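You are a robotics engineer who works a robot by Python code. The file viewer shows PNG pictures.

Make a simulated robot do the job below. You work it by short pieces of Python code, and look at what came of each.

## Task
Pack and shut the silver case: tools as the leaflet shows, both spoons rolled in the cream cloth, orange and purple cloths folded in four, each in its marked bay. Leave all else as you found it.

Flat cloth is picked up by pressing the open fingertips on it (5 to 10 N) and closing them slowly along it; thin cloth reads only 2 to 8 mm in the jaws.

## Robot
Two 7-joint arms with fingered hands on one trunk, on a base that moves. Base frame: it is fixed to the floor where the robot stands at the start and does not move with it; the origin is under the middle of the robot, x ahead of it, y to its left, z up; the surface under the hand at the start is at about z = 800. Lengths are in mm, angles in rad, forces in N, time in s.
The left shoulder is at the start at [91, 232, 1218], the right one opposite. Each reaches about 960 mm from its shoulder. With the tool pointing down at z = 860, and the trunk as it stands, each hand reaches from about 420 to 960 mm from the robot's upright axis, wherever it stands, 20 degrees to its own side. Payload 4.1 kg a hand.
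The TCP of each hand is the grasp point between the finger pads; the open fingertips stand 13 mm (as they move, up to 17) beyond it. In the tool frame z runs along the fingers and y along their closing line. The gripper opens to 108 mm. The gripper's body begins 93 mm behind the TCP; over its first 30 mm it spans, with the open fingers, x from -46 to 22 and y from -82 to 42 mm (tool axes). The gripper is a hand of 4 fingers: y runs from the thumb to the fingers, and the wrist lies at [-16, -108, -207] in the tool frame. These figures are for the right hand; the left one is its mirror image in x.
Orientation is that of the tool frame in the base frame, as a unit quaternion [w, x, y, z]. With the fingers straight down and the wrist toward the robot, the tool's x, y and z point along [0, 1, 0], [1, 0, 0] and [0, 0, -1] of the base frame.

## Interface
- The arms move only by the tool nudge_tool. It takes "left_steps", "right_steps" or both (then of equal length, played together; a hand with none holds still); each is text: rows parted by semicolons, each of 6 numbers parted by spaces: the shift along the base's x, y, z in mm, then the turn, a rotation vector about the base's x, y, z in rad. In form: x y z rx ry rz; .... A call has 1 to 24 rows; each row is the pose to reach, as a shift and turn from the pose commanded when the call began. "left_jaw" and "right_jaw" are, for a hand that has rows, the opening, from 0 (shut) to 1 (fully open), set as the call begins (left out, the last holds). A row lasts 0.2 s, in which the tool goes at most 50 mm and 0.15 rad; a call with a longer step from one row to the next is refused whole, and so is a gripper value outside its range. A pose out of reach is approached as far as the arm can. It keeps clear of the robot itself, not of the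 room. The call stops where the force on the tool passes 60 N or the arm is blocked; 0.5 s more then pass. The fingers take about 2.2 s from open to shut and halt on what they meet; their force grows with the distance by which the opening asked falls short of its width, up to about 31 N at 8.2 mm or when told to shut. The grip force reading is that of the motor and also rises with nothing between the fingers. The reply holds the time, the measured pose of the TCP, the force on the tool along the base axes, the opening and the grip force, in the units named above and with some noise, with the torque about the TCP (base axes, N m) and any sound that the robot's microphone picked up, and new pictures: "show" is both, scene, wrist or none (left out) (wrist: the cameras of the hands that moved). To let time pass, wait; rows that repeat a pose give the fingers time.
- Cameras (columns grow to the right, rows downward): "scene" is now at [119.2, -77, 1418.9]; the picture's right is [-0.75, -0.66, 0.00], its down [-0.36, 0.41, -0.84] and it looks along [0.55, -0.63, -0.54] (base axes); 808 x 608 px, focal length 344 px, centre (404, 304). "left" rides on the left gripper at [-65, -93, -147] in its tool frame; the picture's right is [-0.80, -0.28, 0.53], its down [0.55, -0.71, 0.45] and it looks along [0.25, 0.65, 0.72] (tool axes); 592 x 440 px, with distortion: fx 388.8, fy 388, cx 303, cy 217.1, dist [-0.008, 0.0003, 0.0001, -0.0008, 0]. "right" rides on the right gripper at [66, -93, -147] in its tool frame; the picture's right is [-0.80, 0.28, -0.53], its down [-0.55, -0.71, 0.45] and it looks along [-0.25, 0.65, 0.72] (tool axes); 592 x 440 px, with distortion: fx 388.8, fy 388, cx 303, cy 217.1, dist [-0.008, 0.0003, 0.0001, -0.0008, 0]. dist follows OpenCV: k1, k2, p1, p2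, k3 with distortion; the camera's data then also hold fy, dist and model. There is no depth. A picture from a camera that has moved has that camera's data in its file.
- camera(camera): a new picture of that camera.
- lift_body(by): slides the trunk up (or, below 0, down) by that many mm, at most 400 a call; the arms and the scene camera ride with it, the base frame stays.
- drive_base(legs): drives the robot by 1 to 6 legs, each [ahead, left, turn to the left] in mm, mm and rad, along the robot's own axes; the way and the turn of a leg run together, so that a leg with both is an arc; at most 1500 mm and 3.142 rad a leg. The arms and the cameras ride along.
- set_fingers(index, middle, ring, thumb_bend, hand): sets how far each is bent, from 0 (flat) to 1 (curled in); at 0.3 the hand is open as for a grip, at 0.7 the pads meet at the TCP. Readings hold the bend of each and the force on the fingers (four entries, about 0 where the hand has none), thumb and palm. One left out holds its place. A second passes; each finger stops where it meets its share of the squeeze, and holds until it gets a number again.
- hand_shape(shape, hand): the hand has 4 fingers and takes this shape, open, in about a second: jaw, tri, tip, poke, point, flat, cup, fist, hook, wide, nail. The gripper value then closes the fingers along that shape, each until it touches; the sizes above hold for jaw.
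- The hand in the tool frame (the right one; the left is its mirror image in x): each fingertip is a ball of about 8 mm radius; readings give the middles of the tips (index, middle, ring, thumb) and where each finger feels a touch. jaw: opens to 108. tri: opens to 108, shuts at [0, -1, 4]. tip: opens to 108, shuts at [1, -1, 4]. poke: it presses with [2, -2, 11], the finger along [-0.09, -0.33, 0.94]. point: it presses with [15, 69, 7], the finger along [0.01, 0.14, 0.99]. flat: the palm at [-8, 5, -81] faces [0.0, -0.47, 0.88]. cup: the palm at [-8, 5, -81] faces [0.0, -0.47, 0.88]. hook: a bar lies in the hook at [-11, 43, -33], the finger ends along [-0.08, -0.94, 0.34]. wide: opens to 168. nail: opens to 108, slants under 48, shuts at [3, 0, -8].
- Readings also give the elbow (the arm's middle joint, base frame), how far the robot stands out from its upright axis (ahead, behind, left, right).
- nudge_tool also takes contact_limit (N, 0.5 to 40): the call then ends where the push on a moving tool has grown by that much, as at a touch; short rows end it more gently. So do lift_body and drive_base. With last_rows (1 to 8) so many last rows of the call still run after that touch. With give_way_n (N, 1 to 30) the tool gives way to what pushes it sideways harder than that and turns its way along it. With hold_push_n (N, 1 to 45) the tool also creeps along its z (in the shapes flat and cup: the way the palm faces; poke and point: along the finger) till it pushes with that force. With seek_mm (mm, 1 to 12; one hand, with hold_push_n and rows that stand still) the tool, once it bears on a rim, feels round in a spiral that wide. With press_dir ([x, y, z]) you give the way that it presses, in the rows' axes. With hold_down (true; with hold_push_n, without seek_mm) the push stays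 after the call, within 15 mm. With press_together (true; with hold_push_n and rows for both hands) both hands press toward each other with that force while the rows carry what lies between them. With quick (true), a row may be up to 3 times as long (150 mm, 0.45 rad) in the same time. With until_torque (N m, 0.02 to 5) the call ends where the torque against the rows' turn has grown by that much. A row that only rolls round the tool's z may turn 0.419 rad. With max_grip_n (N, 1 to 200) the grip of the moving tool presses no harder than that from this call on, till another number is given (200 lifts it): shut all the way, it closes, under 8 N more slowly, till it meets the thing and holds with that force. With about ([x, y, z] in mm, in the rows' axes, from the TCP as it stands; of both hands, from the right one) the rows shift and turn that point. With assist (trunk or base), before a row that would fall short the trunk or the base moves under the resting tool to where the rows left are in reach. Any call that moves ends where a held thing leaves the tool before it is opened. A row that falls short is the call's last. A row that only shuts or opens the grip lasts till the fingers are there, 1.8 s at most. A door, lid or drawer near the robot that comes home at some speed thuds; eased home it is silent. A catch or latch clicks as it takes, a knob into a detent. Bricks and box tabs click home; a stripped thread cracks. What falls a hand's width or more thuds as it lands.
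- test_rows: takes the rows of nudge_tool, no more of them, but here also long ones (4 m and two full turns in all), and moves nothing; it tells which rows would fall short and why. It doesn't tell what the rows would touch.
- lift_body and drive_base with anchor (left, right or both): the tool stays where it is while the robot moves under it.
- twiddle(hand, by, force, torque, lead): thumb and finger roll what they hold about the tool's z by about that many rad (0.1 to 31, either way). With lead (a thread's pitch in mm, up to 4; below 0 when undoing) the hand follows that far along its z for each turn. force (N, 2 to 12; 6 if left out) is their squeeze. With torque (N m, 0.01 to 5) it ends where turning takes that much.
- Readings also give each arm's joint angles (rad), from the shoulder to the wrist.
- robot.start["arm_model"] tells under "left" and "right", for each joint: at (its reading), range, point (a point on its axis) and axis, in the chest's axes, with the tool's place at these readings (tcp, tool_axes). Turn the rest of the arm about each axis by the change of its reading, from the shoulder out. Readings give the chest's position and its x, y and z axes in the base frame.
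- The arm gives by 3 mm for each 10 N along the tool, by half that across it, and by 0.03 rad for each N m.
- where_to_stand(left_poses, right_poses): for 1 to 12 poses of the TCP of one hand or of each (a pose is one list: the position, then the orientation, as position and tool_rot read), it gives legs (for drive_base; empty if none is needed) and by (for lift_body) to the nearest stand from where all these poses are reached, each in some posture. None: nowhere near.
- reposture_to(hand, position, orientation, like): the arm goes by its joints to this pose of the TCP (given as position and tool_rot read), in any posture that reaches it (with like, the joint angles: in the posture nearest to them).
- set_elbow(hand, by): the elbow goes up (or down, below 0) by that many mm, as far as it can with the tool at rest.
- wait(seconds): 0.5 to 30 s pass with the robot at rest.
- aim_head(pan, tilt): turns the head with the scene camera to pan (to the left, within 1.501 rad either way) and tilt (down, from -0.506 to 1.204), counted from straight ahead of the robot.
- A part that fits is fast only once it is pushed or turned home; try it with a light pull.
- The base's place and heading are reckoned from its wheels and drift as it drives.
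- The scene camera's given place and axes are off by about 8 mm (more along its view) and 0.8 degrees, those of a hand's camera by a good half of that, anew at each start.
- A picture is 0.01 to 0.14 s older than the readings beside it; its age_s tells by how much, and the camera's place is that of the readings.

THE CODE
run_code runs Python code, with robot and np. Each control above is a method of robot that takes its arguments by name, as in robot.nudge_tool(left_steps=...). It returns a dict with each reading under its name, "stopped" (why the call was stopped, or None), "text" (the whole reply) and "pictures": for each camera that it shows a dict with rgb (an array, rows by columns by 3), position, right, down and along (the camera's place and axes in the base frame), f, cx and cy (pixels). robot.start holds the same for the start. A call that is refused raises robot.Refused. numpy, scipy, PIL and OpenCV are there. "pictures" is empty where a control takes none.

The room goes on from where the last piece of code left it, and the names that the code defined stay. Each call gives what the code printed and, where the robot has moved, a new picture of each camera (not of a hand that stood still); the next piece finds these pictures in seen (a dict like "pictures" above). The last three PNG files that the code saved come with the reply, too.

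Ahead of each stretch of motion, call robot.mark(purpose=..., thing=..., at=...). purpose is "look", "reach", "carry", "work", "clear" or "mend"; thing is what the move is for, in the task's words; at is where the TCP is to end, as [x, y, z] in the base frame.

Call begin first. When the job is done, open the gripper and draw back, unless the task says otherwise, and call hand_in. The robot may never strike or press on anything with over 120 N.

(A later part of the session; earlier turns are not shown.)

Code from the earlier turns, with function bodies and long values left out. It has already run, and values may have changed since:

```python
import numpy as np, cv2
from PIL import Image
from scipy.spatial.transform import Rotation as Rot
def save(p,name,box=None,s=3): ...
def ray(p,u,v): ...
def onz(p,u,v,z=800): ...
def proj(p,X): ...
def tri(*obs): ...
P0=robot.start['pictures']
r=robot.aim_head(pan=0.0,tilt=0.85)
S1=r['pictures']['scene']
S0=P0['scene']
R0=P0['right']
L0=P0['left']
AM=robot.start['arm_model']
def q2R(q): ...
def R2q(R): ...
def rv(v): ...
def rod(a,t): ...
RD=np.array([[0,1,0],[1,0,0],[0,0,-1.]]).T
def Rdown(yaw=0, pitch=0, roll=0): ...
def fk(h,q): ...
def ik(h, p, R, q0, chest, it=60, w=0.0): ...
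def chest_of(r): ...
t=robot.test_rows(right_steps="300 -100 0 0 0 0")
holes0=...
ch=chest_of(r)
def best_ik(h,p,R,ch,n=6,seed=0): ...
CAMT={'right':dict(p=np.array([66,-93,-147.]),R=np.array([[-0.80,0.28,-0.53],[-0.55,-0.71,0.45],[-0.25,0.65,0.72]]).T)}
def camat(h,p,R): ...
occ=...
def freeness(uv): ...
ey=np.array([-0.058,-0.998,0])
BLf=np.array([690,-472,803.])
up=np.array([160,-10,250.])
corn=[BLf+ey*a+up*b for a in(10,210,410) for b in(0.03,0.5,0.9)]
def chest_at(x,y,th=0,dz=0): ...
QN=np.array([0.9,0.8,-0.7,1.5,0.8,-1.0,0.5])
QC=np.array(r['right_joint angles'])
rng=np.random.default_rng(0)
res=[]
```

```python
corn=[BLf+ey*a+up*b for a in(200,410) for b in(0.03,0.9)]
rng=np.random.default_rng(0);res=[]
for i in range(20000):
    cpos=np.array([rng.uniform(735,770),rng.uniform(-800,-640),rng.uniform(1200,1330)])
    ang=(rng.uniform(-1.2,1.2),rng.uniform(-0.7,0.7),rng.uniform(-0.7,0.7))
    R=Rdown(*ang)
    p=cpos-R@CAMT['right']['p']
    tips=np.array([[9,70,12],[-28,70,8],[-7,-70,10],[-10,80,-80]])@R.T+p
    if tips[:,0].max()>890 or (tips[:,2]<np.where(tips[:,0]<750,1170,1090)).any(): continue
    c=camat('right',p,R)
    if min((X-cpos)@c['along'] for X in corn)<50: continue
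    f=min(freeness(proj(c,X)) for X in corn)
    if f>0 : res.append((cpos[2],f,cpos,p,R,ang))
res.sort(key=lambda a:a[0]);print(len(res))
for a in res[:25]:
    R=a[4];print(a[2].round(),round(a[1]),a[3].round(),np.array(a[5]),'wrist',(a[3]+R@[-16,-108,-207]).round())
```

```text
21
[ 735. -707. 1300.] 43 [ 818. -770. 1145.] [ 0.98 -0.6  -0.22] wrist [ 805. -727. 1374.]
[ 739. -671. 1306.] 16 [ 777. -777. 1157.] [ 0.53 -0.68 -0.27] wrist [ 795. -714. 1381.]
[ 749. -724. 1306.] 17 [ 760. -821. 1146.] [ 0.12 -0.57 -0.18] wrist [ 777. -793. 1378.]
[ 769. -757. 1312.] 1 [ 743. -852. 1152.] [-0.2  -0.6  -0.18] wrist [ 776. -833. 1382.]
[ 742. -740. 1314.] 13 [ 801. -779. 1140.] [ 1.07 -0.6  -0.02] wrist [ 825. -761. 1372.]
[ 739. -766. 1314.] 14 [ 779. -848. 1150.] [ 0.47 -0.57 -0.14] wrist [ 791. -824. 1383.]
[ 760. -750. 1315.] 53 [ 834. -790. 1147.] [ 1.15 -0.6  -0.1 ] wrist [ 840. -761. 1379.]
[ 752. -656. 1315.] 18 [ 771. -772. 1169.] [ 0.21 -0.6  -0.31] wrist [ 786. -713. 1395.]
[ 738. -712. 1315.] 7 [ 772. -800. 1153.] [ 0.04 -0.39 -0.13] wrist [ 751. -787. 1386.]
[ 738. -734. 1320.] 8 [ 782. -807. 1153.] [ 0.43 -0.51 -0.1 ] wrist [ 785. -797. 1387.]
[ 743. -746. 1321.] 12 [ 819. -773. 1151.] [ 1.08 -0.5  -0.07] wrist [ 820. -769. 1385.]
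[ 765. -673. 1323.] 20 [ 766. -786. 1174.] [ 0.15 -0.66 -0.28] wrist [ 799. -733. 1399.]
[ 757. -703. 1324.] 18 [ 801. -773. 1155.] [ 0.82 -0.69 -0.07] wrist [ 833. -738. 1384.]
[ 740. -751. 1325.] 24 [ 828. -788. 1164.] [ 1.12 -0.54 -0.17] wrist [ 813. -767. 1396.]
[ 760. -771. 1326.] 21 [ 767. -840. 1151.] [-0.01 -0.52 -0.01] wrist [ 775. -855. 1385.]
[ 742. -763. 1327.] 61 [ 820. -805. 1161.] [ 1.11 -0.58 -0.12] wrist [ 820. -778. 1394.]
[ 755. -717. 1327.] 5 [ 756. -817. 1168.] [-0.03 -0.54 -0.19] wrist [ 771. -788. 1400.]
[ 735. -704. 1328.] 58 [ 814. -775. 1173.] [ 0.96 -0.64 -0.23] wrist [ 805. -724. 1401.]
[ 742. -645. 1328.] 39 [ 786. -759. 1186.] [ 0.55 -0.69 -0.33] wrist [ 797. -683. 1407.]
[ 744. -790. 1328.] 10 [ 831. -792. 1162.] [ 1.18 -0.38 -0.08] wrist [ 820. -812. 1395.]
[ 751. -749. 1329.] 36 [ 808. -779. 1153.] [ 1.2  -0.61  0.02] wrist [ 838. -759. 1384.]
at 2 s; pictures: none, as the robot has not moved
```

```python
def ikn(h,p,R,q0,ch,qpref=None,n=8):
    # IK with nullspace drift toward joint mid range
    q,e,pts=ik(h,p,R,q0,ch,100); rg=np.array(AM[h]['range']); mid=rg.mean(1) if qpref is None else qpref; hw=(rg[:,1]-rg[:,0])/2
    for k in range(n):
        g=-((q-mid)/hw)**3
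        q2,e2,pts2=ik(h,p,R,q+0.25*g/max(np.abs(g).max(),0.5),ch,40)
        if e2<max(2,e): q,e,pts=q2,e2,pts2
    return q,e,pts
for st in[(0,-400,0,0),(30,-400,0,150),(30,-450,0,150),(40,-450,0,50)]:
  ch=chest_at(*st);print(st)
  for p,ang in[((772,-800,1160),(0.04,-0.39,-0.13)),((772,-650,1160),(0.04,-0.39,-0.13)),((818,-770,1145),(0.98,-0.6,-0.22)),((743,-852,1160),(-0.2,-0.6,-0.18))]:
    for q0 in(QC,QN):
        q,e,pts=ikn('right',p,Rdown(*ang),q0,ch);print('  ',p,q,round(e),pts[3].round())
print()
ch=chest_at(0,-60,0,0)
for n,p,yaw,pi in[('red',(900,-92,825),0.25,0.2),('black',(848,-200,840),0.1,0),('tamp',(705,-90,865),0.2,0),('green',(598,-470,850),-0.3,0),('cocoa',(492,-397,860),0,0),('glass2',(354,-398,845),0.5,0),('brush',(284,-382,860),0.8,0),('A',(405,-554,850),0,0),('D',(310,-547,850),0,0),('F',(302,-685,850),-0.3,0),('H',(485,-899,870),-0.5,0)]:
    for q0 in(QC,QN):
        q,e,pts=ikn('right',p,Rdown(yaw,pi),q0,ch);print('  ',n,q,round(e),pts[3].round())
```

```text
(0, -400, 0, 0)
   (772, -800, 1160) [-1.13  2.55  0.95  0.47 -0.75  1.35 -2.98] 427 [ 293. -878. 1380.]
   (772, -800, 1160) [ 1.56  0.89 -1.05  0.94  1.34 -1.67  0.28] 0 [ 425. -813. 1283.]
   (772, -650, 1160) [-1.13  2.55  1.1   0.75 -1.    1.31 -2.97] 378 [ 293. -875. 1384.]
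   (772, -650, 1160) [ 1.62  0.76 -1.11  1.09  1.38 -1.7   0.58] 0 [ 447. -762. 1289.]
   (818, -770, 1145) [-1.13  2.55 -0.12  0.27  0.73  1.68 -2.98] 956 [ 278. -902. 1365.]
   (818, -770, 1145) [ 1.71  0.6  -1.36  0.43  1.58 -1.56 -0.81] 8 [ 463. -692. 1301.]
   (743, -852, 1160) [-1.13  2.55  0.4   0.32 -0.32  1.56 -2.98] 457 [ 288. -890. 1369.]
   (743, -852, 1160) [ 1.71  0.74 -1.45  0.42  1.58 -1.75  0.19] 5 [ 447. -746. 1310.]
(30, -400, 0, 150)
   (772, -800, 1160) [-1.13  2.55  0.82  0.85 -0.74  0.99 -2.98] 351 [ 323. -880. 1527.]
   (772, -800, 1160) [ 1.28  1.01 -1.08  1.31  1.3  -1.48  0.49] 0 [ 420. -877. 1356.]
   (772, -650, 1160) [-1.13  2.55  0.88  1.05 -0.93  0.96 -2.85] 348 [ 323. -879. 1529.]
   (772, -650, 1160) [ 1.37  0.85 -1.16  1.42  1.29 -1.53  0.78] 0 [ 460. -818. 1360.]
   (818, -770, 1145) [ 1.48  0.75 -1.34  0.5  -1.57  1.34 -2.98] 374 [ 480. -774. 1380.]
   (818, -770, 1145) [ 1.36  0.79 -1.14  1.02  1.34 -1.47 -0.49] 0 [ 469. -799. 1351.]
   (743, -852, 1160) [-1.13  2.55  0.58  0.67 -0.53  1.23 -2.98] 372 [ 321. -886. 1522.]
   (743, -852, 1160) [ 1.31  0.96 -1.1   1.07  1.35 -1.69  0.54] 0 [ 434. -859. 1359.]
(30, -450, 0, 150)
   (772, -800, 1160) [-1.13  2.55  0.81  0.93 -0.79  0.96 -2.98] 325 [ 323. -931. 1527.]
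   (772, -800, 1160) [ 1.31  0.97 -1.11  1.37  1.3  -1.49  0.6 ] 0 [ 432. -912. 1358.]
   (772, -650, 1160) [-1.13  2.55  0.96  1.08 -1.01  0.98 -2.72] 385 [ 323. -928. 1530.]
   (772, -650, 1160) [ 1.4   0.77 -1.18  1.41  1.28 -1.55  0.85] 0 [ 474. -839. 1359.]
   (818, -770, 1145) [-1.13  2.55  1.29  0.61 -0.71  1.36 -2.98] 833 [ 322. -922. 1539.]
   (818, -770, 1145) [ 1.39  0.74 -1.17  1.06  1.34 -1.48 -0.39] 0 [ 477. -831. 1353.]
   (743, -852, 1160) [-1.13  2.55  0.61  0.78 -0.61  1.19 -2.98] 336 [ 321. -935. 1523.]
   (743, -852, 1160) [ 1.33  0.94 -1.12  1.17  1.37 -1.71  0.66] 0 [ 439. -901. 1361.]
(40, -450, 0, 50)
   (772, -800, 1160) [-1.13  2.55  0.99  0.83 -0.94  1.2  -2.98] 271 [ 333. -927. 1431.]
   (772, -800, 1160) [ 1.47  1.02 -1.12  1.36  1.41 -1.61  0.58] 0 [ 438. -910. 1316.]
   (772, -650, 1160) [-1.13  2.55  1.14  1.   -1.1   1.23 -2.75] 341 [ 333. -924. 1435.]
   (772, -650, 1160) [ 1.55  0.82 -1.17  1.4   1.41 -1.65  0.83] 0 [ 480. -837. 1321.]
   (818, -770, 1145) [-1.13  2.55  1.28  0.45 -0.75  1.51 -2.98] 793 [ 332. -922. 1439.]
   (818, -770, 1145) [ 1.54  0.8  -1.19  1.08  1.45 -1.59 -0.4 ] 0 [ 483. -833. 1314.]
   (743, -852, 1160) [-1.13  2.55  0.79  0.66 -0.79  1.43 -2.98] 288 [ 332. -931. 1426.]
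   (743, -852, 1160) [ 1.5   1.   -1.16  1.16  1.48 -1.82  0.65] 0 [ 445. -899. 1320.]

   red [ 1.31  0.21 -1.41  0.25 -1.56  0.42 -2.98] 37 [ 460. -259. 1103.]
   red [ 1.17  0.15 -1.    0.58  0.63 -0.61  0.62] 0 [ 442. -255. 1057.]
   black [ 1.24  0.52 -1.16  0.69 -1.99  0.8  -2.74] 0 [ 456. -379. 1120.]
   black [ 1.05  0.43 -0.92  1.04  0.66 -1.02  0.71] 0 [ 432. -370. 1046.]
   tamp [ 1.3   0.63 -1.31  1.4  -2.23  1.03 -2.14] 0 [ 453. -414. 1153.]
   tamp [ 0.97  0.51 -1.06  1.67  0.53 -1.32  1.07] 0 [ 411. -406. 1025.]
   green [ 0.82  1.39 -1.04  1.8  -2.28  0.97 -1.99] 0 [ 246. -646. 1177.]
   green [ 0.38  1.15 -0.65  2.05  0.53 -1.25  1.21] 0 [ 200. -633. 1051.]
   cocoa [ 0.55  1.46 -0.79  2.18 -2.33  1.   -2.08] 0 [ 192. -666. 1170.]
   cocoa [ 0.17  1.24 -0.62  2.4   0.45 -1.22  1.14] 0 [ 142. -653. 1061.]
   glass2 [-0.13  1.7  -0.4   2.33 -2.19  0.5  -2.63] 0 [  86. -681. 1228.]
   glass2 [ 0.15  1.78 -1.15  2.49 -0.12 -0.47  1.38] 0 [  97. -679. 1248.]
   brush [-1.13  1.94  0.39  2.36 -2.07  0.17 -2.93] 0 [  97. -663. 1310.]
   brush [-1.01  1.89 -0.07  2.47 -0.41 -0.21  1.42] 0 [  73. -669. 1295.]
   A [-0.6   1.51  0.2   2.01 -2.    0.62 -2.71] 0 [  11. -679. 1188.]
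   A [-0.64  1.46  0.01  2.3   0.57 -0.69  0.94] 0 [  -9. -675. 1166.]
   D [-0.99  1.29  0.52  2.17 -2.02  0.63 -2.86] 0 [ -97. -649. 1175.]
   D [-0.99  1.23  0.26  2.46  0.52 -0.7   0.77] 0 [-116. -638. 1156.]
   F [-1.02  1.23  0.6   1.87 -1.84  0.62 -2.98] 0 [-117. -639. 1170.]
   F [-0.87  1.01  0.49  2.23  0.83 -0.88  0.51] 0 [-142. -606. 1085.]
   H [ 0.03  1.37 -0.05  0.86 -1.57  0.79 -2.98] 141 [ 109. -674. 1120.]
   H [-0.01  1.47 -0.23  1.28  1.34 -0.69  0.33] 0 [ 100. -680. 1150.]
at 2 s; pictures: none, as the robot has not moved
```

```python
from scipy.spatial.transform import Slerp
ST={'r':r}
def upd(r):
    if 'left_position' in r or 'right_position' in r: ST['r']={**ST['r'],**r}
    return r
def pose(h): r=ST['r']; return np.array(r[h+'_position']),q2R(r[h+'_tool_rot'])
def brief(r,hs=('left','right')):
    print('t',r.get('time'),'stopped',r.get('stopped'),{k:v for k,v in r.items() if 'sound' in k or 'short' in k or 'heard' in k})
    for h in hs:
        if h+'_position' in r: print(' ',h,r[h+'_position'],r[h+'_tool_rot'],'F',r[h+'_wrist_force'],'gap',r[h+'_finger_gap'],'grip',r[h+'_grip_force'],'ff',r[h+'_finger forces'],'\n     q',r[h+'_joint angles'],'elb',r[h+'_elbow'])
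    known=('time','left_','right_','trunk travel','robot x','stands out','chest ','head pan')
    for l in r['text'].split('\n'):
        if not l.startswith(known): print('  >>',l)
def dense(p0,R0,wps,blend=60):
    P=[np.array(p0,float)]+[np.array(w[0],float) for w in wps];Rs=[R0]
    for w in wps: Rs.append(Rs[-1] if len(w)<2 or w[1] is None else w[1])
    n=len(P);sl=Slerp(np.arange(n),Rot.from_matrix(np.array(Rs)))
    L=[max(np.linalg.norm(P[i+1]-P[i]),1e-6) for i in range(n-1)]
    def lin(s): i=min(int(s),n-2); return P[i]+(s-i)*(P[i+1]-P[i])
    ss=np.linspace(0,n-1,200*(n-1)+1);pts=np.array([lin(s) for s in ss])
    for i in range(1,n-1):
        b=wps[i-1][2] if len(wps[i-1])>2 else blend
        a=min(0.5,b/L[i-1]);c=min(0.5,b/L[i])
        if b<=0: continue
        A,B,C=lin(i-a),P[i],lin(i+c)
        for k,s in enumerate(ss):
            if i-a<s<i+c:
                t=0.5*(s-(i-a))/a if s<=i else 0.5+0.5*(s-i)/c
                pts[k]=(1-t)**2*A+2*t*(1-t)*B+t*t*C
    return pts,sl(ss)
def cost_of(pts,Rs,v,w):
    d=np.maximum(np.linalg.norm(np.diff(pts,axis=0),axis=1)/v,(Rs[1:]*Rs[:-1].inv()).magnitude()/w)+1e-9
    return np.r_[0,np.cumsum(d)]
def prof(T,ease=(0.45,0.8),easeout=(0.75,0.45,0.2),n=None):
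    a=list(ease);b=list(easeout)
    m=max(0,int(np.ceil(T-sum(a)-sum(b))))
    w=np.array(a+[1]*m+b,float)
    if T<1.2: w=np.array([0.6,0.4]) if T>0.25 else np.array([1.])
    elif T<2: w=np.array([0.5,0.9,0.6])
    return np.cumsum(w)/w.sum()
def sample(pts,Rs,c,fr):
    idx=np.clip(np.interp(fr*c[-1],c,np.arange(len(c))),0,len(c)-1)
    Pn=np.array([np.interp(idx,np.arange(len(c)),pts[:,k]) for k in range(3)]).T
    return Pn,Rs[np.round(idx).astype(int)].as_matrix()
def rows_txt(p0,R0,Pn,Rn):
    return '; '.join(' '.join('%.2f'%x for x in(p-p0))+' '+' '.join('%.4f'%x for x in Rot.from_matrix(R@R0.T).as_rotvec()) for p,R in zip(Pn,Rn))
def plan(paths,v=45,w=0.135,blend=60,hold=0,**pk):
    D={h:dense(*pose(h),wps,blend) for h,wps in paths.items()}
    C={h:cost_of(*D[h],v,w) for h in D}
    fr=prof(max(c[-1] for c in C.values()),**pk); fr=np.r_[fr,[1]*hold]
    return {h:sample(*D[h],C[h],fr) for h in D}
def test(paths,**k):
    pl=plan(paths,**k);n=len(next(iter(pl.values()))[0]);idx=np.unique(np.round(np.linspace(0,n-1,min(n,24))).astype(int))
    t=robot.test_rows(**{h+'_steps':rows_txt(*pose(h),pl[h][0][idx],pl[h][1][idx]) for h in pl})
    print(n,'rows;',' | '.join(l for l in t['text'].split('\n') if 'fingertips at' not in l)); return t
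def play(pl,jaw=None,show=None,quiet=False,**kw):
    n=len(next(iter(pl.values()))[0]);base={h:pose(h) for h in pl};nc=int(np.ceil(n/24));cuts=np.round(np.linspace(0,n,nc+1)).astype(int)
    for c in range(nc):
        a,b=cuts[c],cuts[c+1]
        args={h+'_steps':rows_txt(*base[h],pl[h][0][a:b],pl[h][1][a:b]) for h in pl}
        if jaw and c==0: args.update({h+'_jaw':float(j) for h,j in jaw.items()})
        if show and c==nc-1: args['show']=show
        r=upd(robot.nudge_tool(**args,**kw))
        base={h:(pl[h][0][b-1],pl[h][1][b-1]) for h in pl}
        if r['stopped']: break
    if not quiet or r['stopped']: brief(r,tuple(pl))
    return r
def go(h,wps,jaw=None,v=45,w=0.135,blend=60,hold=0,pk={},**kw):
    return play(plan({h:wps},v,w,blend,hold,**pk),None if jaw is None else {h:jaw},**kw)
def go2(lw,rw,jaw=None,v=45,w=0.135,blend=60,hold=0,pk={},**kw):
    return play(plan({'left':lw,'right':rw},v,w,blend,hold,**pk),None if jaw is None else {'left':jaw[0],'right':jaw[1]},**kw)
def mark(p,t,at): robot.mark(purpose=p,thing=t,at=[float(round(x,1)) for x in at])
def cam(n):
    p=robot.camera(camera=n)['pictures'][n]; return p
ch=chest_of(r)
pt=np.array([540,-290,1260.]);Rt=Rdown(0.04,0.0,-0.05)
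qt,e,pts=ikn('right',pt,Rt,np.array([1.5,0.8,-1.1,1.5,1.3,-1.6,0.7]),ch);print(qt,e,pts[3])
for s in np.linspace(0,1,9):
    x,R,pts,_=fk('right',QC+(qt-QC)*s);print((x+ch[0]).round(),R[:,2],(pts[3]+ch[0]).round())
```

```text
[ 1.64  1.53 -0.97  2.25  1.57 -1.53  1.08] 0.0021290911870356748 [ 243.03 -560.64 1346.19]
[ 432. -513. 1203.] [ 0.01 -0.   -1.  ] [  78. -623. 1205.]
[ 464. -358. 1293.] [ 0.14  0.66 -0.74] [ 110. -621. 1204.]
[ 450. -269. 1431.] [ 0.01  1.   -0.05] [ 142. -617. 1210.]
[ 454. -268. 1558.] [0.01 0.75 0.66] [ 171. -611. 1222.]
[ 511. -308. 1614.] [0.38 0.21 0.9 ] [ 196. -603. 1240.]
[ 593. -329. 1578.] [ 0.85 -0.16  0.51] [ 217. -594. 1262.]
[ 640. -316. 1476.] [ 0.95 -0.22 -0.23] [ 232. -583. 1289.]
[ 619. -294. 1356.] [ 0.57 -0.13 -0.81] [ 241. -572. 1318.]
[ 540. -290. 1262.] [ 0.01 -0.05 -1.  ] [ 243. -560. 1348.]
at 2 s; pictures: none, as the robot has not moved
```

```python
mark("look","leaflet",pt)
r=upd(robot.reposture_to(hand='right',position=list(map(float,pt)),orientation=R2q(Rt),like=[float(x) for x in qt]));brief(r)
S1b=cam('scene');R1=cam('right');r1=r
if not r['stopped']:
    mark("look","leaflet",pt+[0,-400,0])
    r=upd(robot.drive_base(legs=[[0,-400,0]]));brief(r);print(r['robot x, y, heading'],r['chest position'])
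    S2=r['pictures']['scene']
```

```text
t 6.6 stopped None {}
  left [617.7, -16.0, 1197.8] [-0.001, 0.707, 0.707, 0.0] F [0.2, -0.6, 0.4] gap 107.5 grip 0.1 ff [0.1, 0.0, 0.0, 0.0, 0.1, 0.1] 
     q [1.777, 0.696, -1.059, 1.557, -1.888, 1.656, -1.95] elb [444.3, 322.8, 1339.2]
  right [540.4, -289.3, 1259.4] [0.016, 0.691, 0.722, -0.016] F [0.6, -0.3, 0.2] gap 107.8 grip 0.0 ff [0.1, 0.0, 0.1, 0.1, 0.0, 0.0] 
     q [1.613, 1.524, -0.92, 2.258, 1.58, -1.555, 1.087] elb [246.1, -560.1, 1344.9]
t 9.1 stopped None {}
  left [616.6, -421.3, 1198.9] [-0.002, 0.707, 0.707, 0.0] F [-0.8, -0.1, 0.2] gap 107.5 grip 0.0 ff [0.1, 0.1, 0.1, 0.1, 0.0, 0.0] 
     q [1.775, 0.702, -1.059, 1.562, -1.888, 1.655, -1.95] elb [440.2, -78.2, 1338.3]
  right [538.0, -696.2, 1260.3] [0.014, 0.692, 0.722, -0.016] F [0.6, 0.0, -0.2] gap 107.8 grip 0.0 ff [0.2, 0.1, 0.0, 0.0, 0.0, 0.0] 
     q [1.616, 1.518, -0.92, 2.258, 1.578, -1.559, 1.093] elb [247.2, -960.7, 1342.1]
[-5.5, -404.9, -0.001] [3.3, -409.4, 1191.4]
at 9 s; pictures: scene, right, left
```

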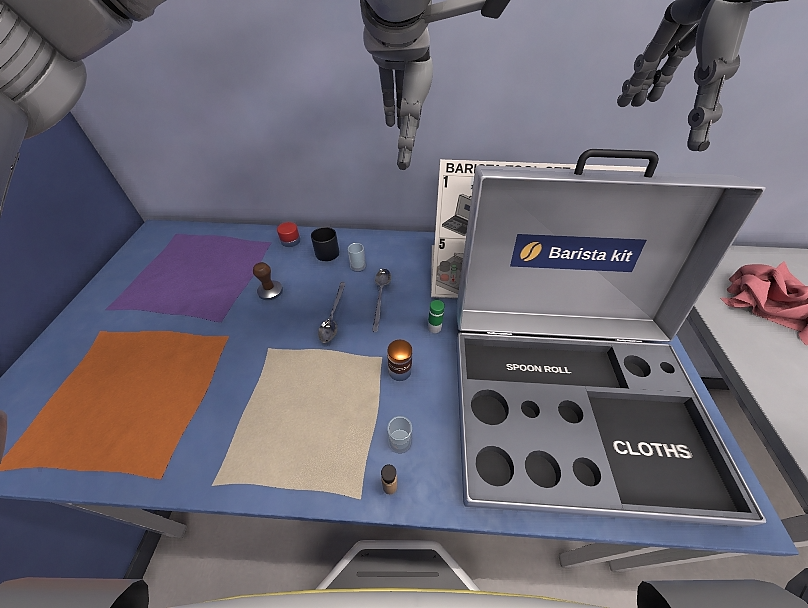

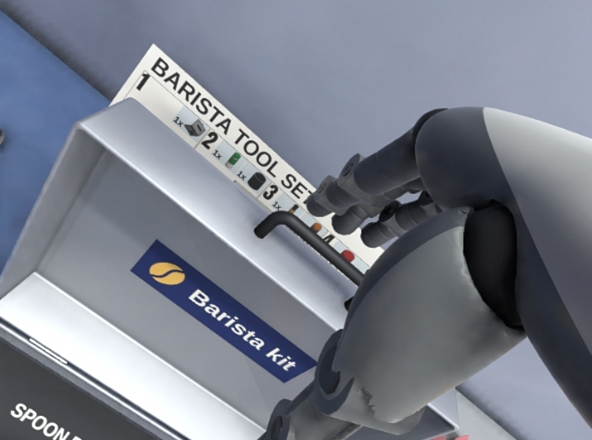

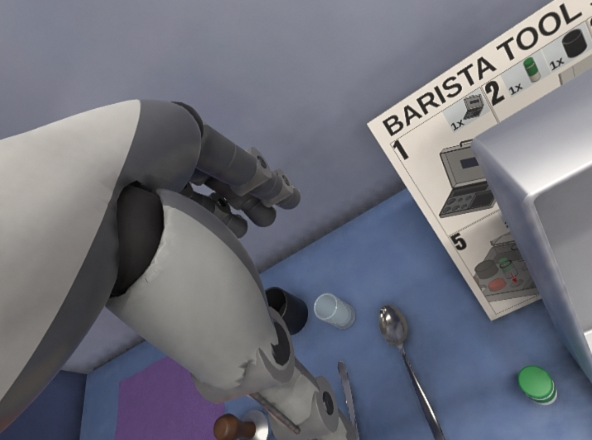

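```python
S2=seen['scene'];R2=seen['right'];L2=seen['left'];r2=ST['r']
print('handle TL',tri((S2,586,152),(R2,277,214)))
print('handle TR',tri((S2,656,154),(S0,426,205)))
print('lid TL front',tri((S2,480,175),(R2,80,129),(L2,527,196)))
print('lid TL back',tri((S2,477.5,166),(R2,130,98),(L2,473,140)))
print('leaf TL',tri((S2,440,159.5),(R2,153.5,44),(L2,367.5,124)))
print('leaf BL',tri((S2,432,296),(L2,494.5,320)))
print('wall',onz(S2,145,221),onz(S2,430,231),onz(L2,300,243),onz(L2,400,192))
save(S2,'a.png',(430,130,808,540),3.5)
Rv=Rdown(0.04,-0.39,-0.13)
test({'right':[((772,-660,1190),Rv),((772,-810,1185),Rv)]})
```

```text
handle TL (array([ 675.02, -696.02, 1138.15]), [0.9, 0.9])
handle TR (array([ 671.65, -803.08, 1141.45]), [4.4, 4.4])
lid TL front (array([ 635.04, -531.28, 1124.02]), [6.2, 2.6, 8.1])
lid TL back (array([ 700.06, -535.31, 1109.34]), [5.8, 5.3, 8.0])
leaf TL (array([ 842.99, -484.96, 1050.77]), [5.8, 6.5, 7.5])
leaf BL (array([ 685.03, -478.62,  790.51]), [5.5, 5.5])
wall [973.77 343.66 800.  ] [ 922.81 -479.42  800.  ] [ 965.   -270.59  800.  ] [ 935.4  -475.07  800.  ]
11 rows; every row is in reach
at 9 s; pictures: scene, a.png
```

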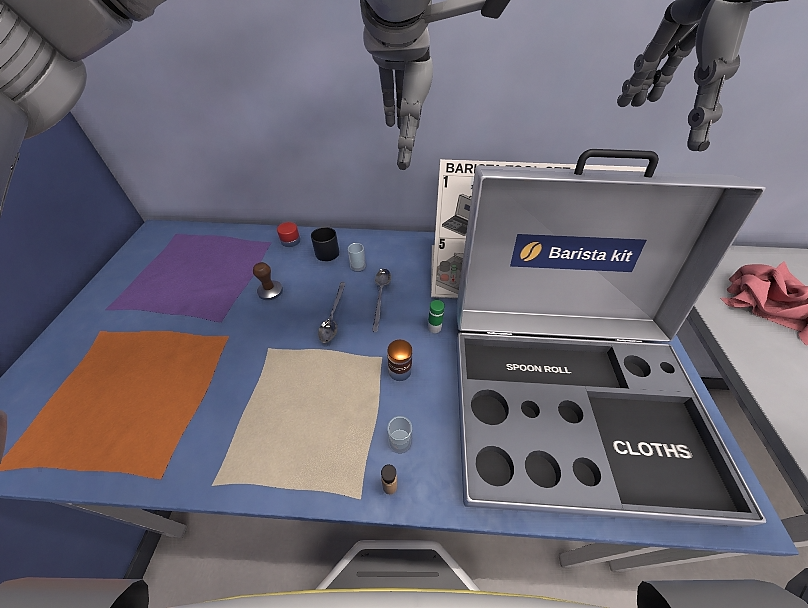

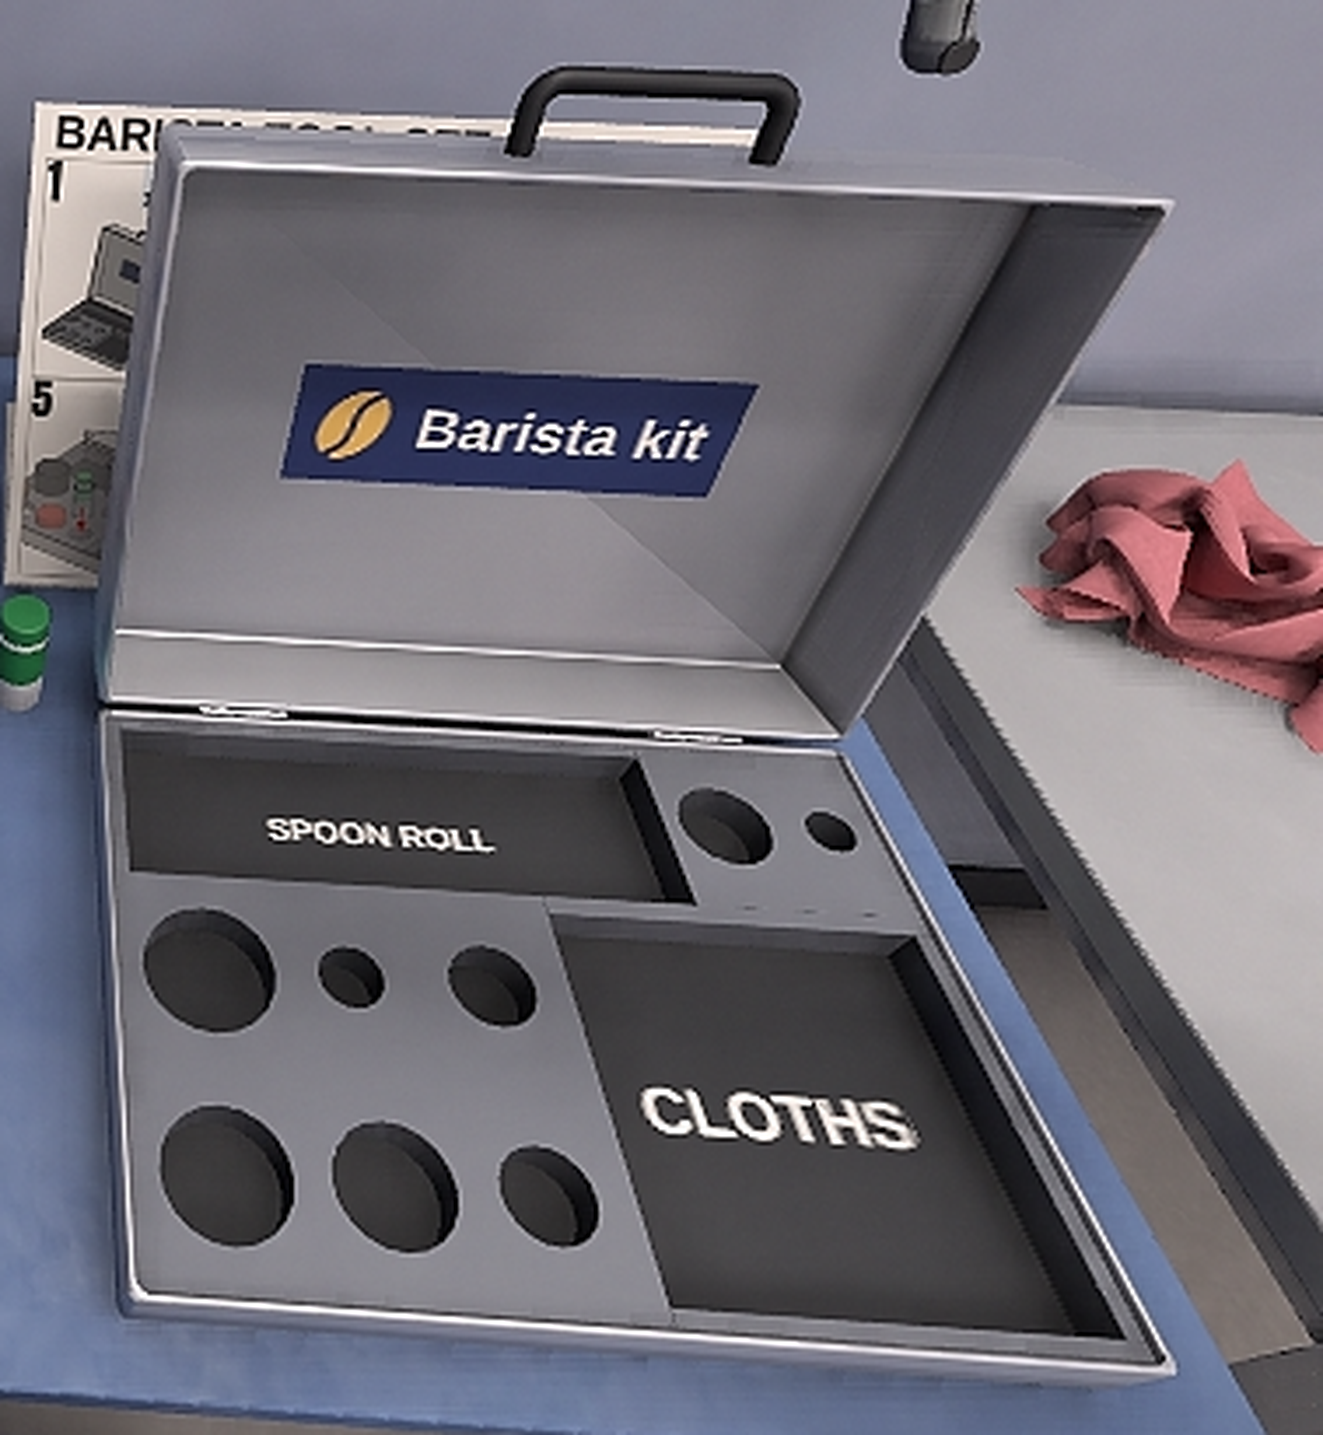

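```python
mark("look","leaflet",(775,-770,1180))
r=go('right',[((690,-740,1235),Rdown(0.04,-0.25,-0.1)),((775,-770,1180),Rv)])
R3=cam('right');r3=r
def rect(p,O,ex,ez,W,H,s=3):
    a,b=np.meshgrid(np.arange(int(W*s))/s,np.arange(int(H*s))/s)
    X=O+a[...,None]*ex+b[...,None]*ez
    uv=proj(p,X.reshape(-1,3)).reshape(2,*a.shape).astype(np.float32)
    return cv2.remap(p['rgb'],uv[0],uv[1],cv2.INTER_CUBIC)
TL=np.array([843,-485,1051.]);dn=np.array([685,-476,797.])-TL;dn/=np.linalg.norm(dn)
save(rect(R3,TL-20*ey-20*dn,ey,dn,440,340,3.5),'a.png',None,1)
```

```text
t 11.8 stopped None {}
  right [775.8, -766.6, 1178.1] [-0.089, 0.686, 0.698, -0.184] F [0.0, -0.6, 0.0] gap 107.8 grip 0.1 ff [0.1, 0.0, 0.0, 0.1, 0.0, 0.1] 
     q [1.653, 0.881, -1.176, 0.955, 1.438, -1.656, 0.344] elb [422.4, -802.6, 1309.4]
  >> right joints allow a turn about the tool's z of: [1.222, -0.349]
at 12 s; pictures: scene, right, a.png
```

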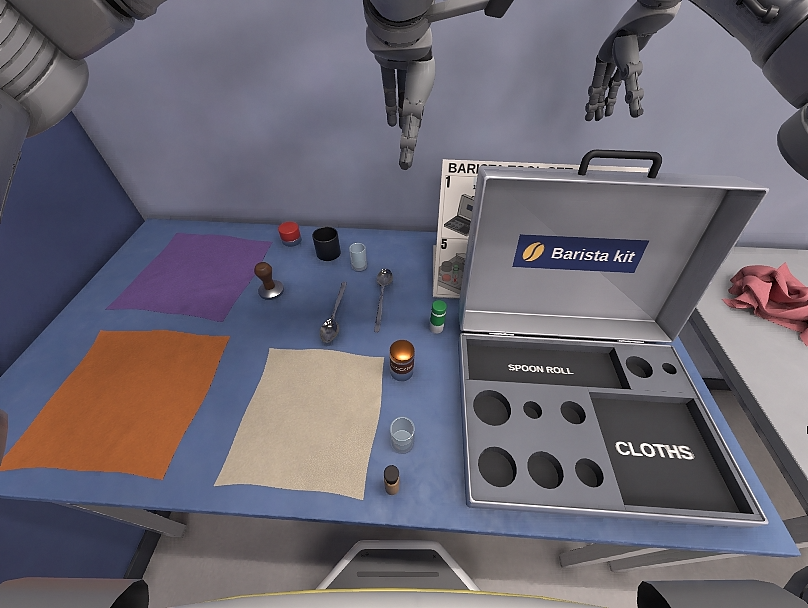

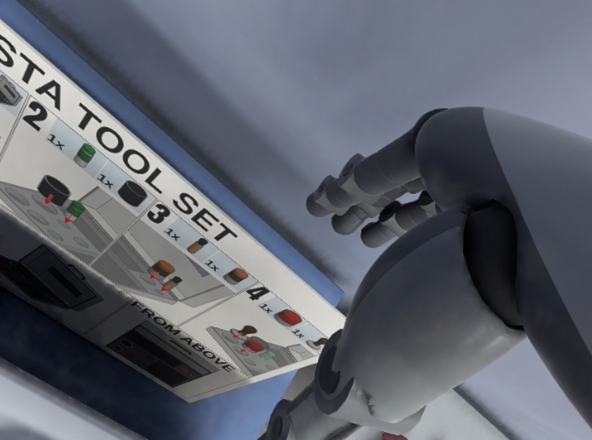

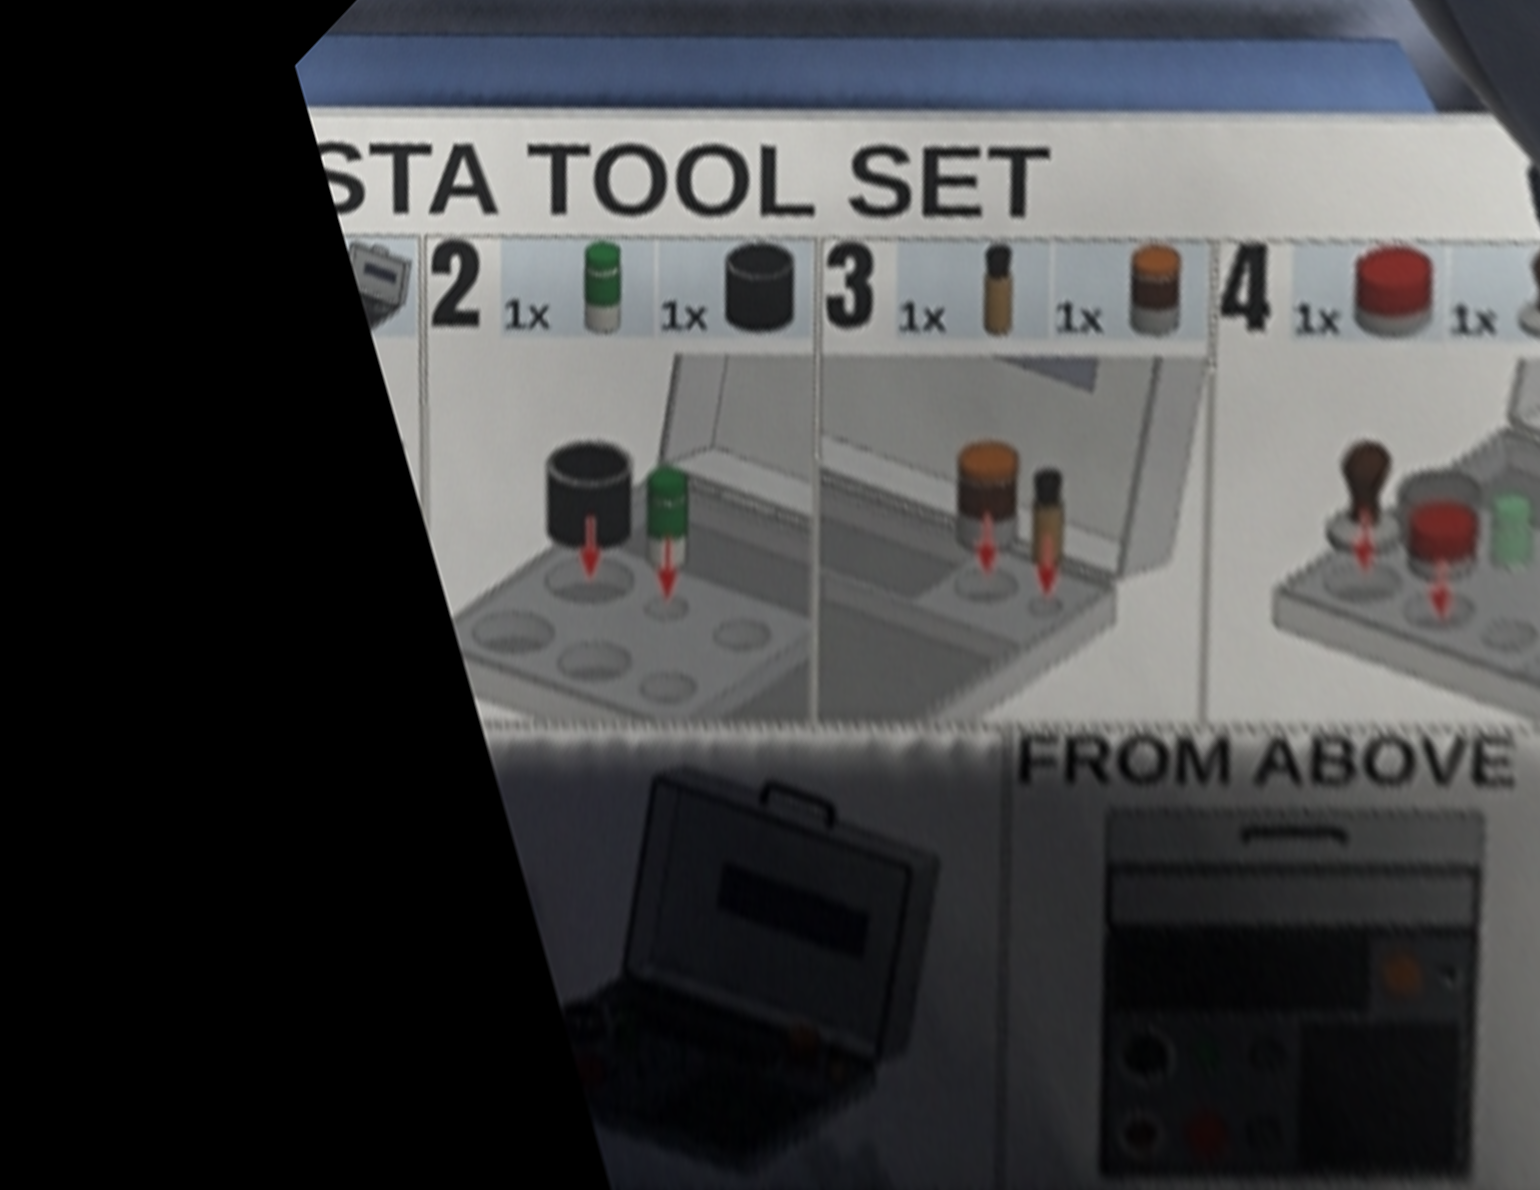

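```python
def avg(n,k=8):
    ps=[cam(n) for i in range(k)];p=dict(ps[-1]);p['rgb']=np.mean([q['rgb'] for q in ps],0).astype(np.float32)
    for key in('position','right','down','along'): p[key]=np.mean([q[key] for q in ps],0)
    return p
Ra=avg('right',10)
im=rect(Ra,TL+110*ey+180*dn,ey,dn,370,160,4.2)
save(np.clip(255*(np.clip(im,0,255)/110)**0.75,0,255).astype(np.uint8),'a.png',None,1)
La=avg('left',6)
im=rect(La,TL-20*ey+130*dn,ey,dn,170,180,6)
save(np.clip(im*1.4,0,255).astype(np.uint8),'b.png',None,1)
im=rect(S1,TL-40*ey+130*dn,ey,dn,200,180,6)
save(np.clip(im*1.3,0,255).astype(np.uint8),'c.png',None,1)
```

```text
at 12 s; pictures: a.png, b.png, c.png
```

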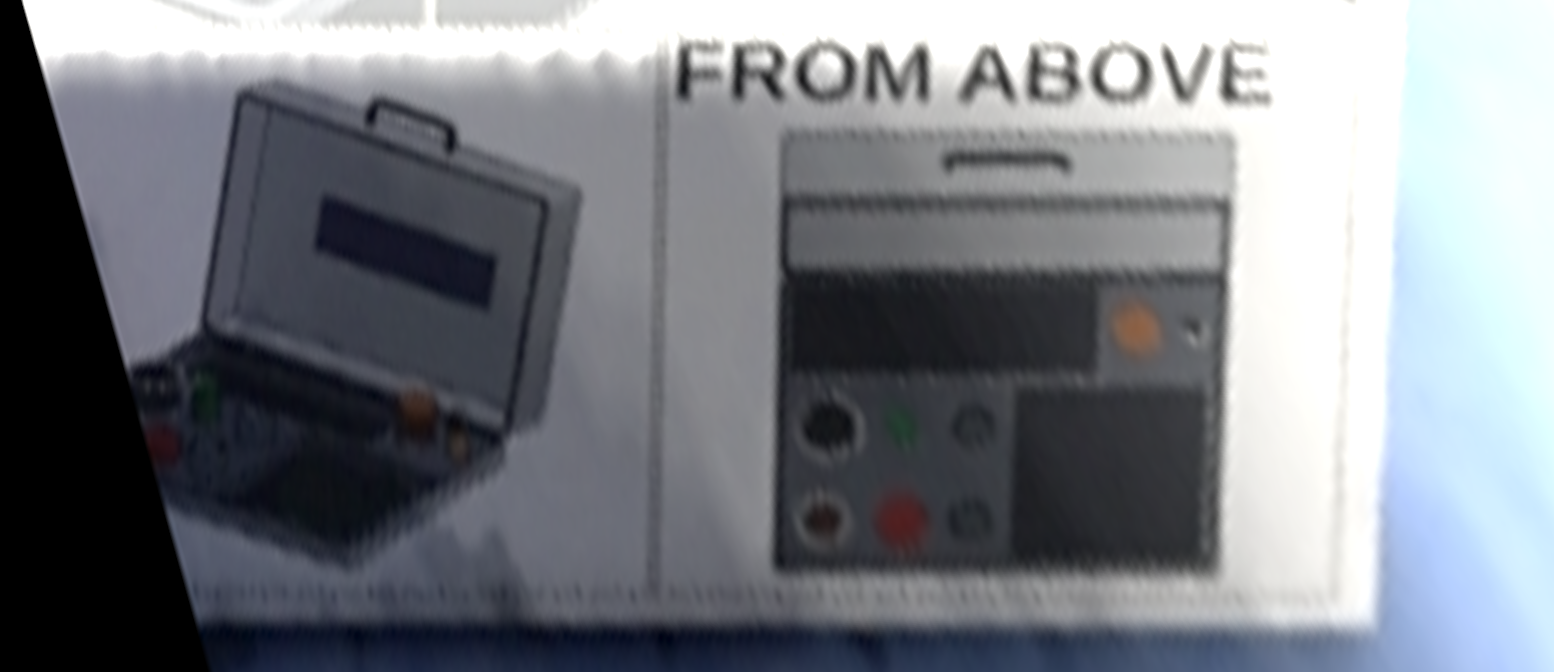

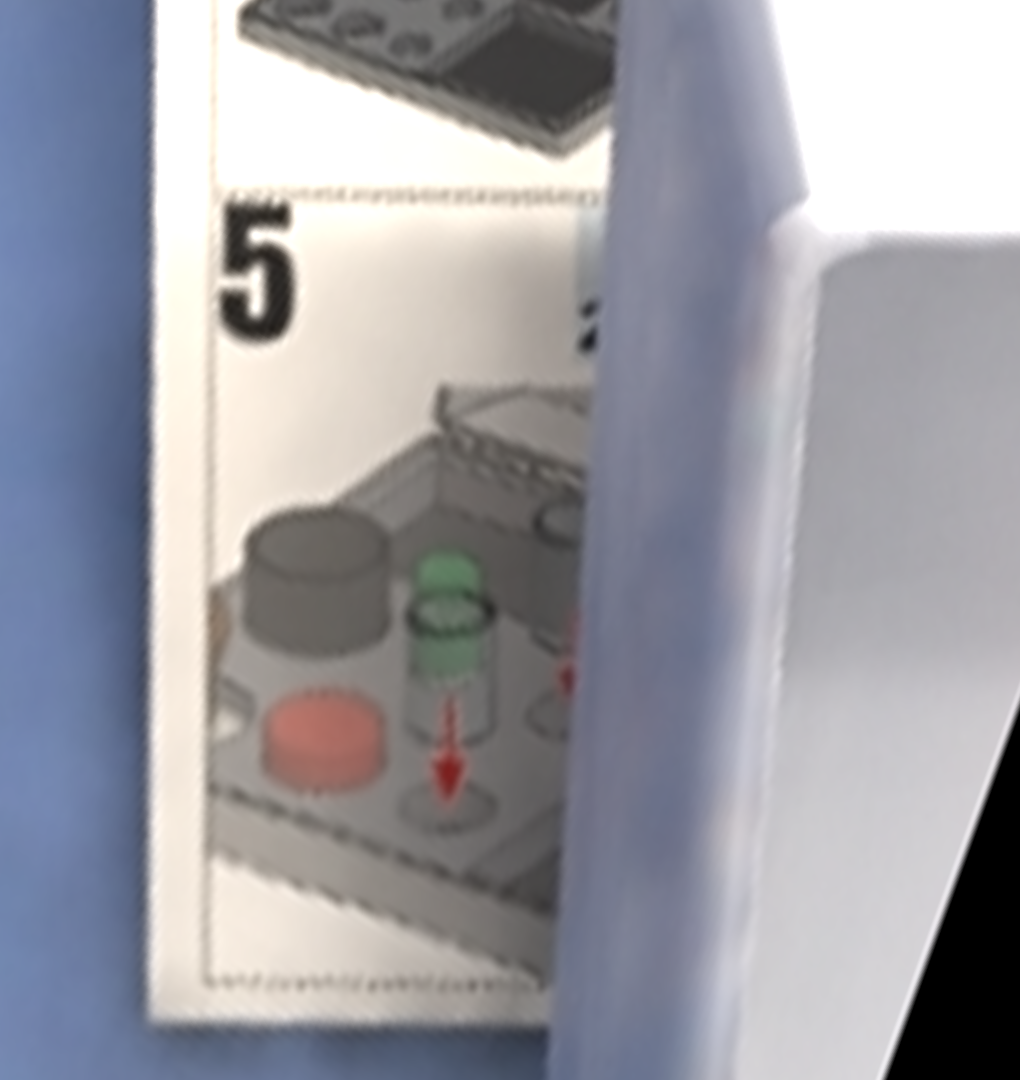

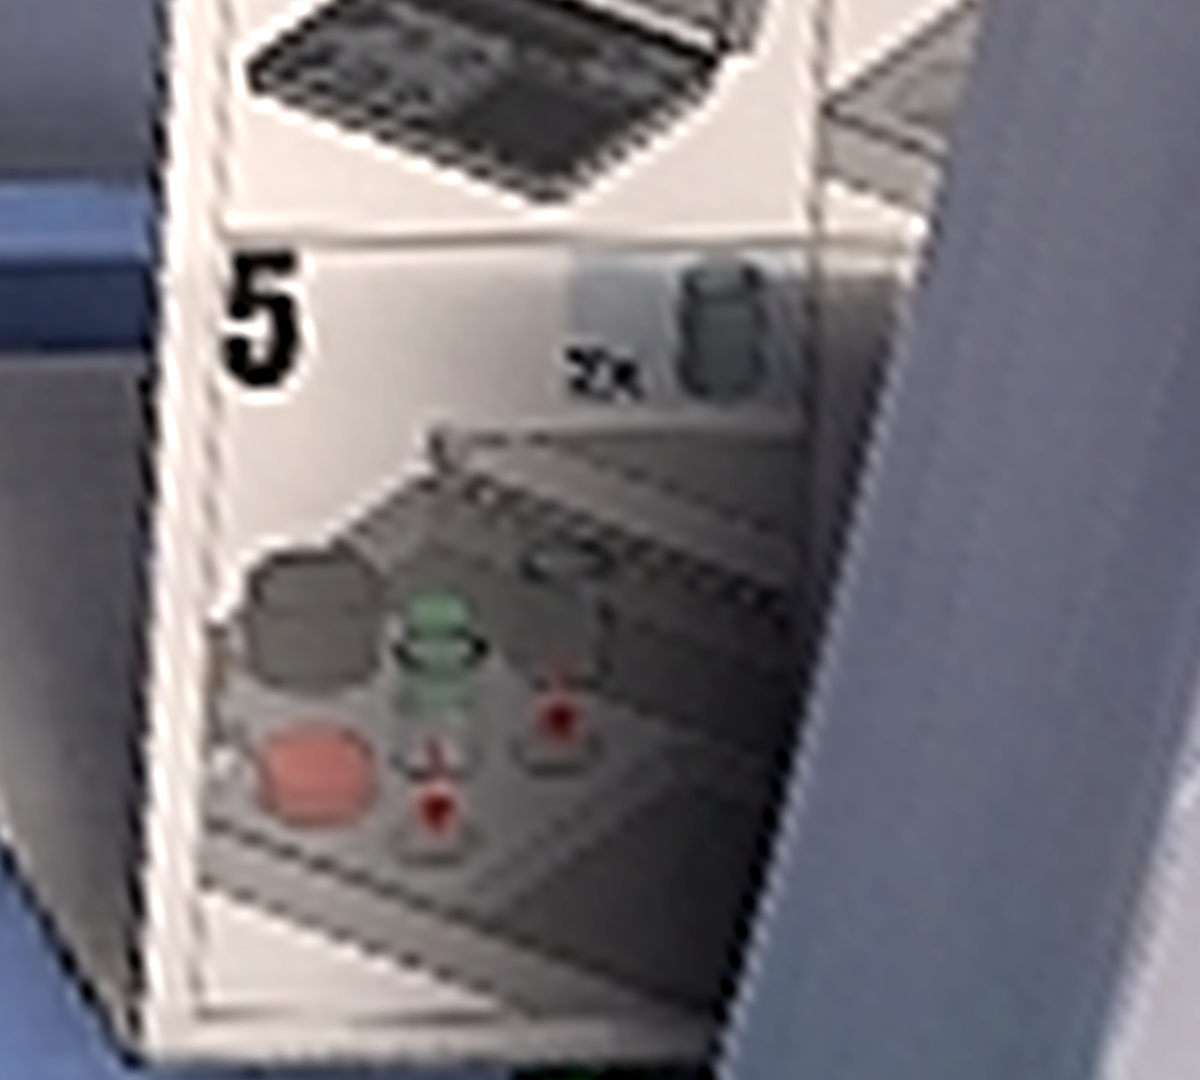

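```python
S3=avg('scene',6);r3=ST['r']
VIEW={}  # name -> (pic, camtype, stand, readings)
def addview(n,p,c,st,rd=None): VIEW[n]=dict(p=p,c=c,st=st,r=rd)
rs=robot.start
for n,p,c,st,rd in[('S0',S0,'scene',0,rs),('S1',S1,'scene',0,rs),('S1b',S1b,'scene',0,r1),('R0',R0,'right',0,rs),('R1',R1,'right',0,r1),('L0',L0,'left',0,rs),('S2',S2,'scene',1,r2),('S3',S3,'scene',1,r3),('R2',R2,'right',1,r2),('R3',Ra,'right',1,r3),('L2',La,'left',1,r3)]: addview(n,p,c,st,rd)
def u8(p): return np.clip(p['rgb'],0,255).astype(np.uint8)
def save(p,name,box=None,s=3):
    im=Image.fromarray(np.clip(p['rgb'] if isinstance(p,dict) else p,0,255).astype(np.uint8))
    if box: im=im.crop(box)
    im=im.resize((int(im.width*s),int(im.height*s)),Image.LANCZOS); im.save(name)
def montage(items,name,h=12,s=7,cols=8,gain=1):
    tiles=[]
    for lab,p,uv in items:
        M=np.array([[1/s,0,uv[0]-h],[0,1/s,uv[1]-h]],np.float32)
        t=cv2.warpAffine(u8(p),M,(2*h*s,2*h*s),flags=cv2.INTER_CUBIC|cv2.WARP_INVERSE_MAP)
        t=np.ascontiguousarray(np.clip(t.astype(float)*gain,0,255).astype(np.uint8));c=h*s
        for d in((1,0),(-1,0),(0,1),(0,-1)): cv2.line(t,(c+d[0]*5,c+d[1]*5),(c+d[0]*20,c+d[1]*20),(255,255,0),1)
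        cv2.putText(t,lab,(2,14),cv2.FONT_HERSHEY_SIMPLEX,0.5,(0,255,0),1,cv2.LINE_AA);t[-1]=0;t[:,-1]=0;tiles.append(t)
    while len(tiles)%cols: tiles.append(np.zeros_like(tiles[0]))
    Image.fromarray(np.vstack([np.hstack(tiles[i:i+cols]) for i in range(0,len(tiles),cols)])).save(name)
save(R1,'b.png',None,2);save(S1b,'c.png',None,1.5)
OBS=[('cBR','S0',349,425),('cFR','S0',438,516),('cBL','S0',240,502),('pBR','S0',124.5,425),('pFR','S0',149,532),('oBR','S0',177,535),
('leafTL','S0',292,255.5),('leafBL','S0',338,363),('labTL','S0',381,278),('labBL','S0',385.5,303),('labTR','S0',440,252.5),('labBR','S0',442.5,274),
('oFL','S1',239.5,472.5),('oFR','S1',410,480),('oBR','S1',415.5,337.5),('oBL','S1',286,332.5),('pFL','S1',283,311),('pFR','S1',402.5,323),('pBR','S1',416,244),('pBL','S1',318.5,235.5),('cFL','S1',463.5,486.5),('cFR','S1',615.5,499),('cBR','S1',576.5,358.5),('cBL','S1',460.5,350),('leafTL','S1',631.5,162),('leafBL','S1',600,298),('labTL','S1',727,237),('labBL','S1',708.5,268),
('cBR','R0',50.5,280),('leafTL','R0',316,69),('leafBL','R0',193.5,229),('labBL','R0',308,266),('labTL','R0',341.5,238),
('pBR','L0',402,224),('pFR','L0',476.5,409),('oBR','L0',519.5,433),
('oFR','S2',162.5,478),('oBR','S2',228.5,336.5),('oBL','S2',100,331),('pFL','S2',106,309),('pFR','S2',222,321),('pBR','S2',270,242),('pBL','S2',175,234),('cFL','S2',213,485),('cFR','S2',360.5,497.5),('cBR','S2',381.5,357),('cBL','S2',268,349),('leafTL','S2',440,159.5),('leafBL','S2',431.5,296.5),('labTL','S2',516.5,234),('labBL','S2',510,266.5),('labTR','S2',646.5,239.5),('labBR','S2',632,271.5),
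('leafTL','R2',153.5,44),('labTL','R2',156,239),('labBL','R2',130,271),('labTR','R2',318,361),('labBR','R2',284,383),
('leafTL','L2',367.5,124),('leafBL','L2',494.5,320),('pBL','L2',119,381)]
montage([(a+' '+b,VIEW[b]['p'],(u,v)) for a,b,u,v in OBS],'a.png',h=10,s=8,cols=9)
```

```text
at 12 s; pictures: b.png, c.png, a.png
```

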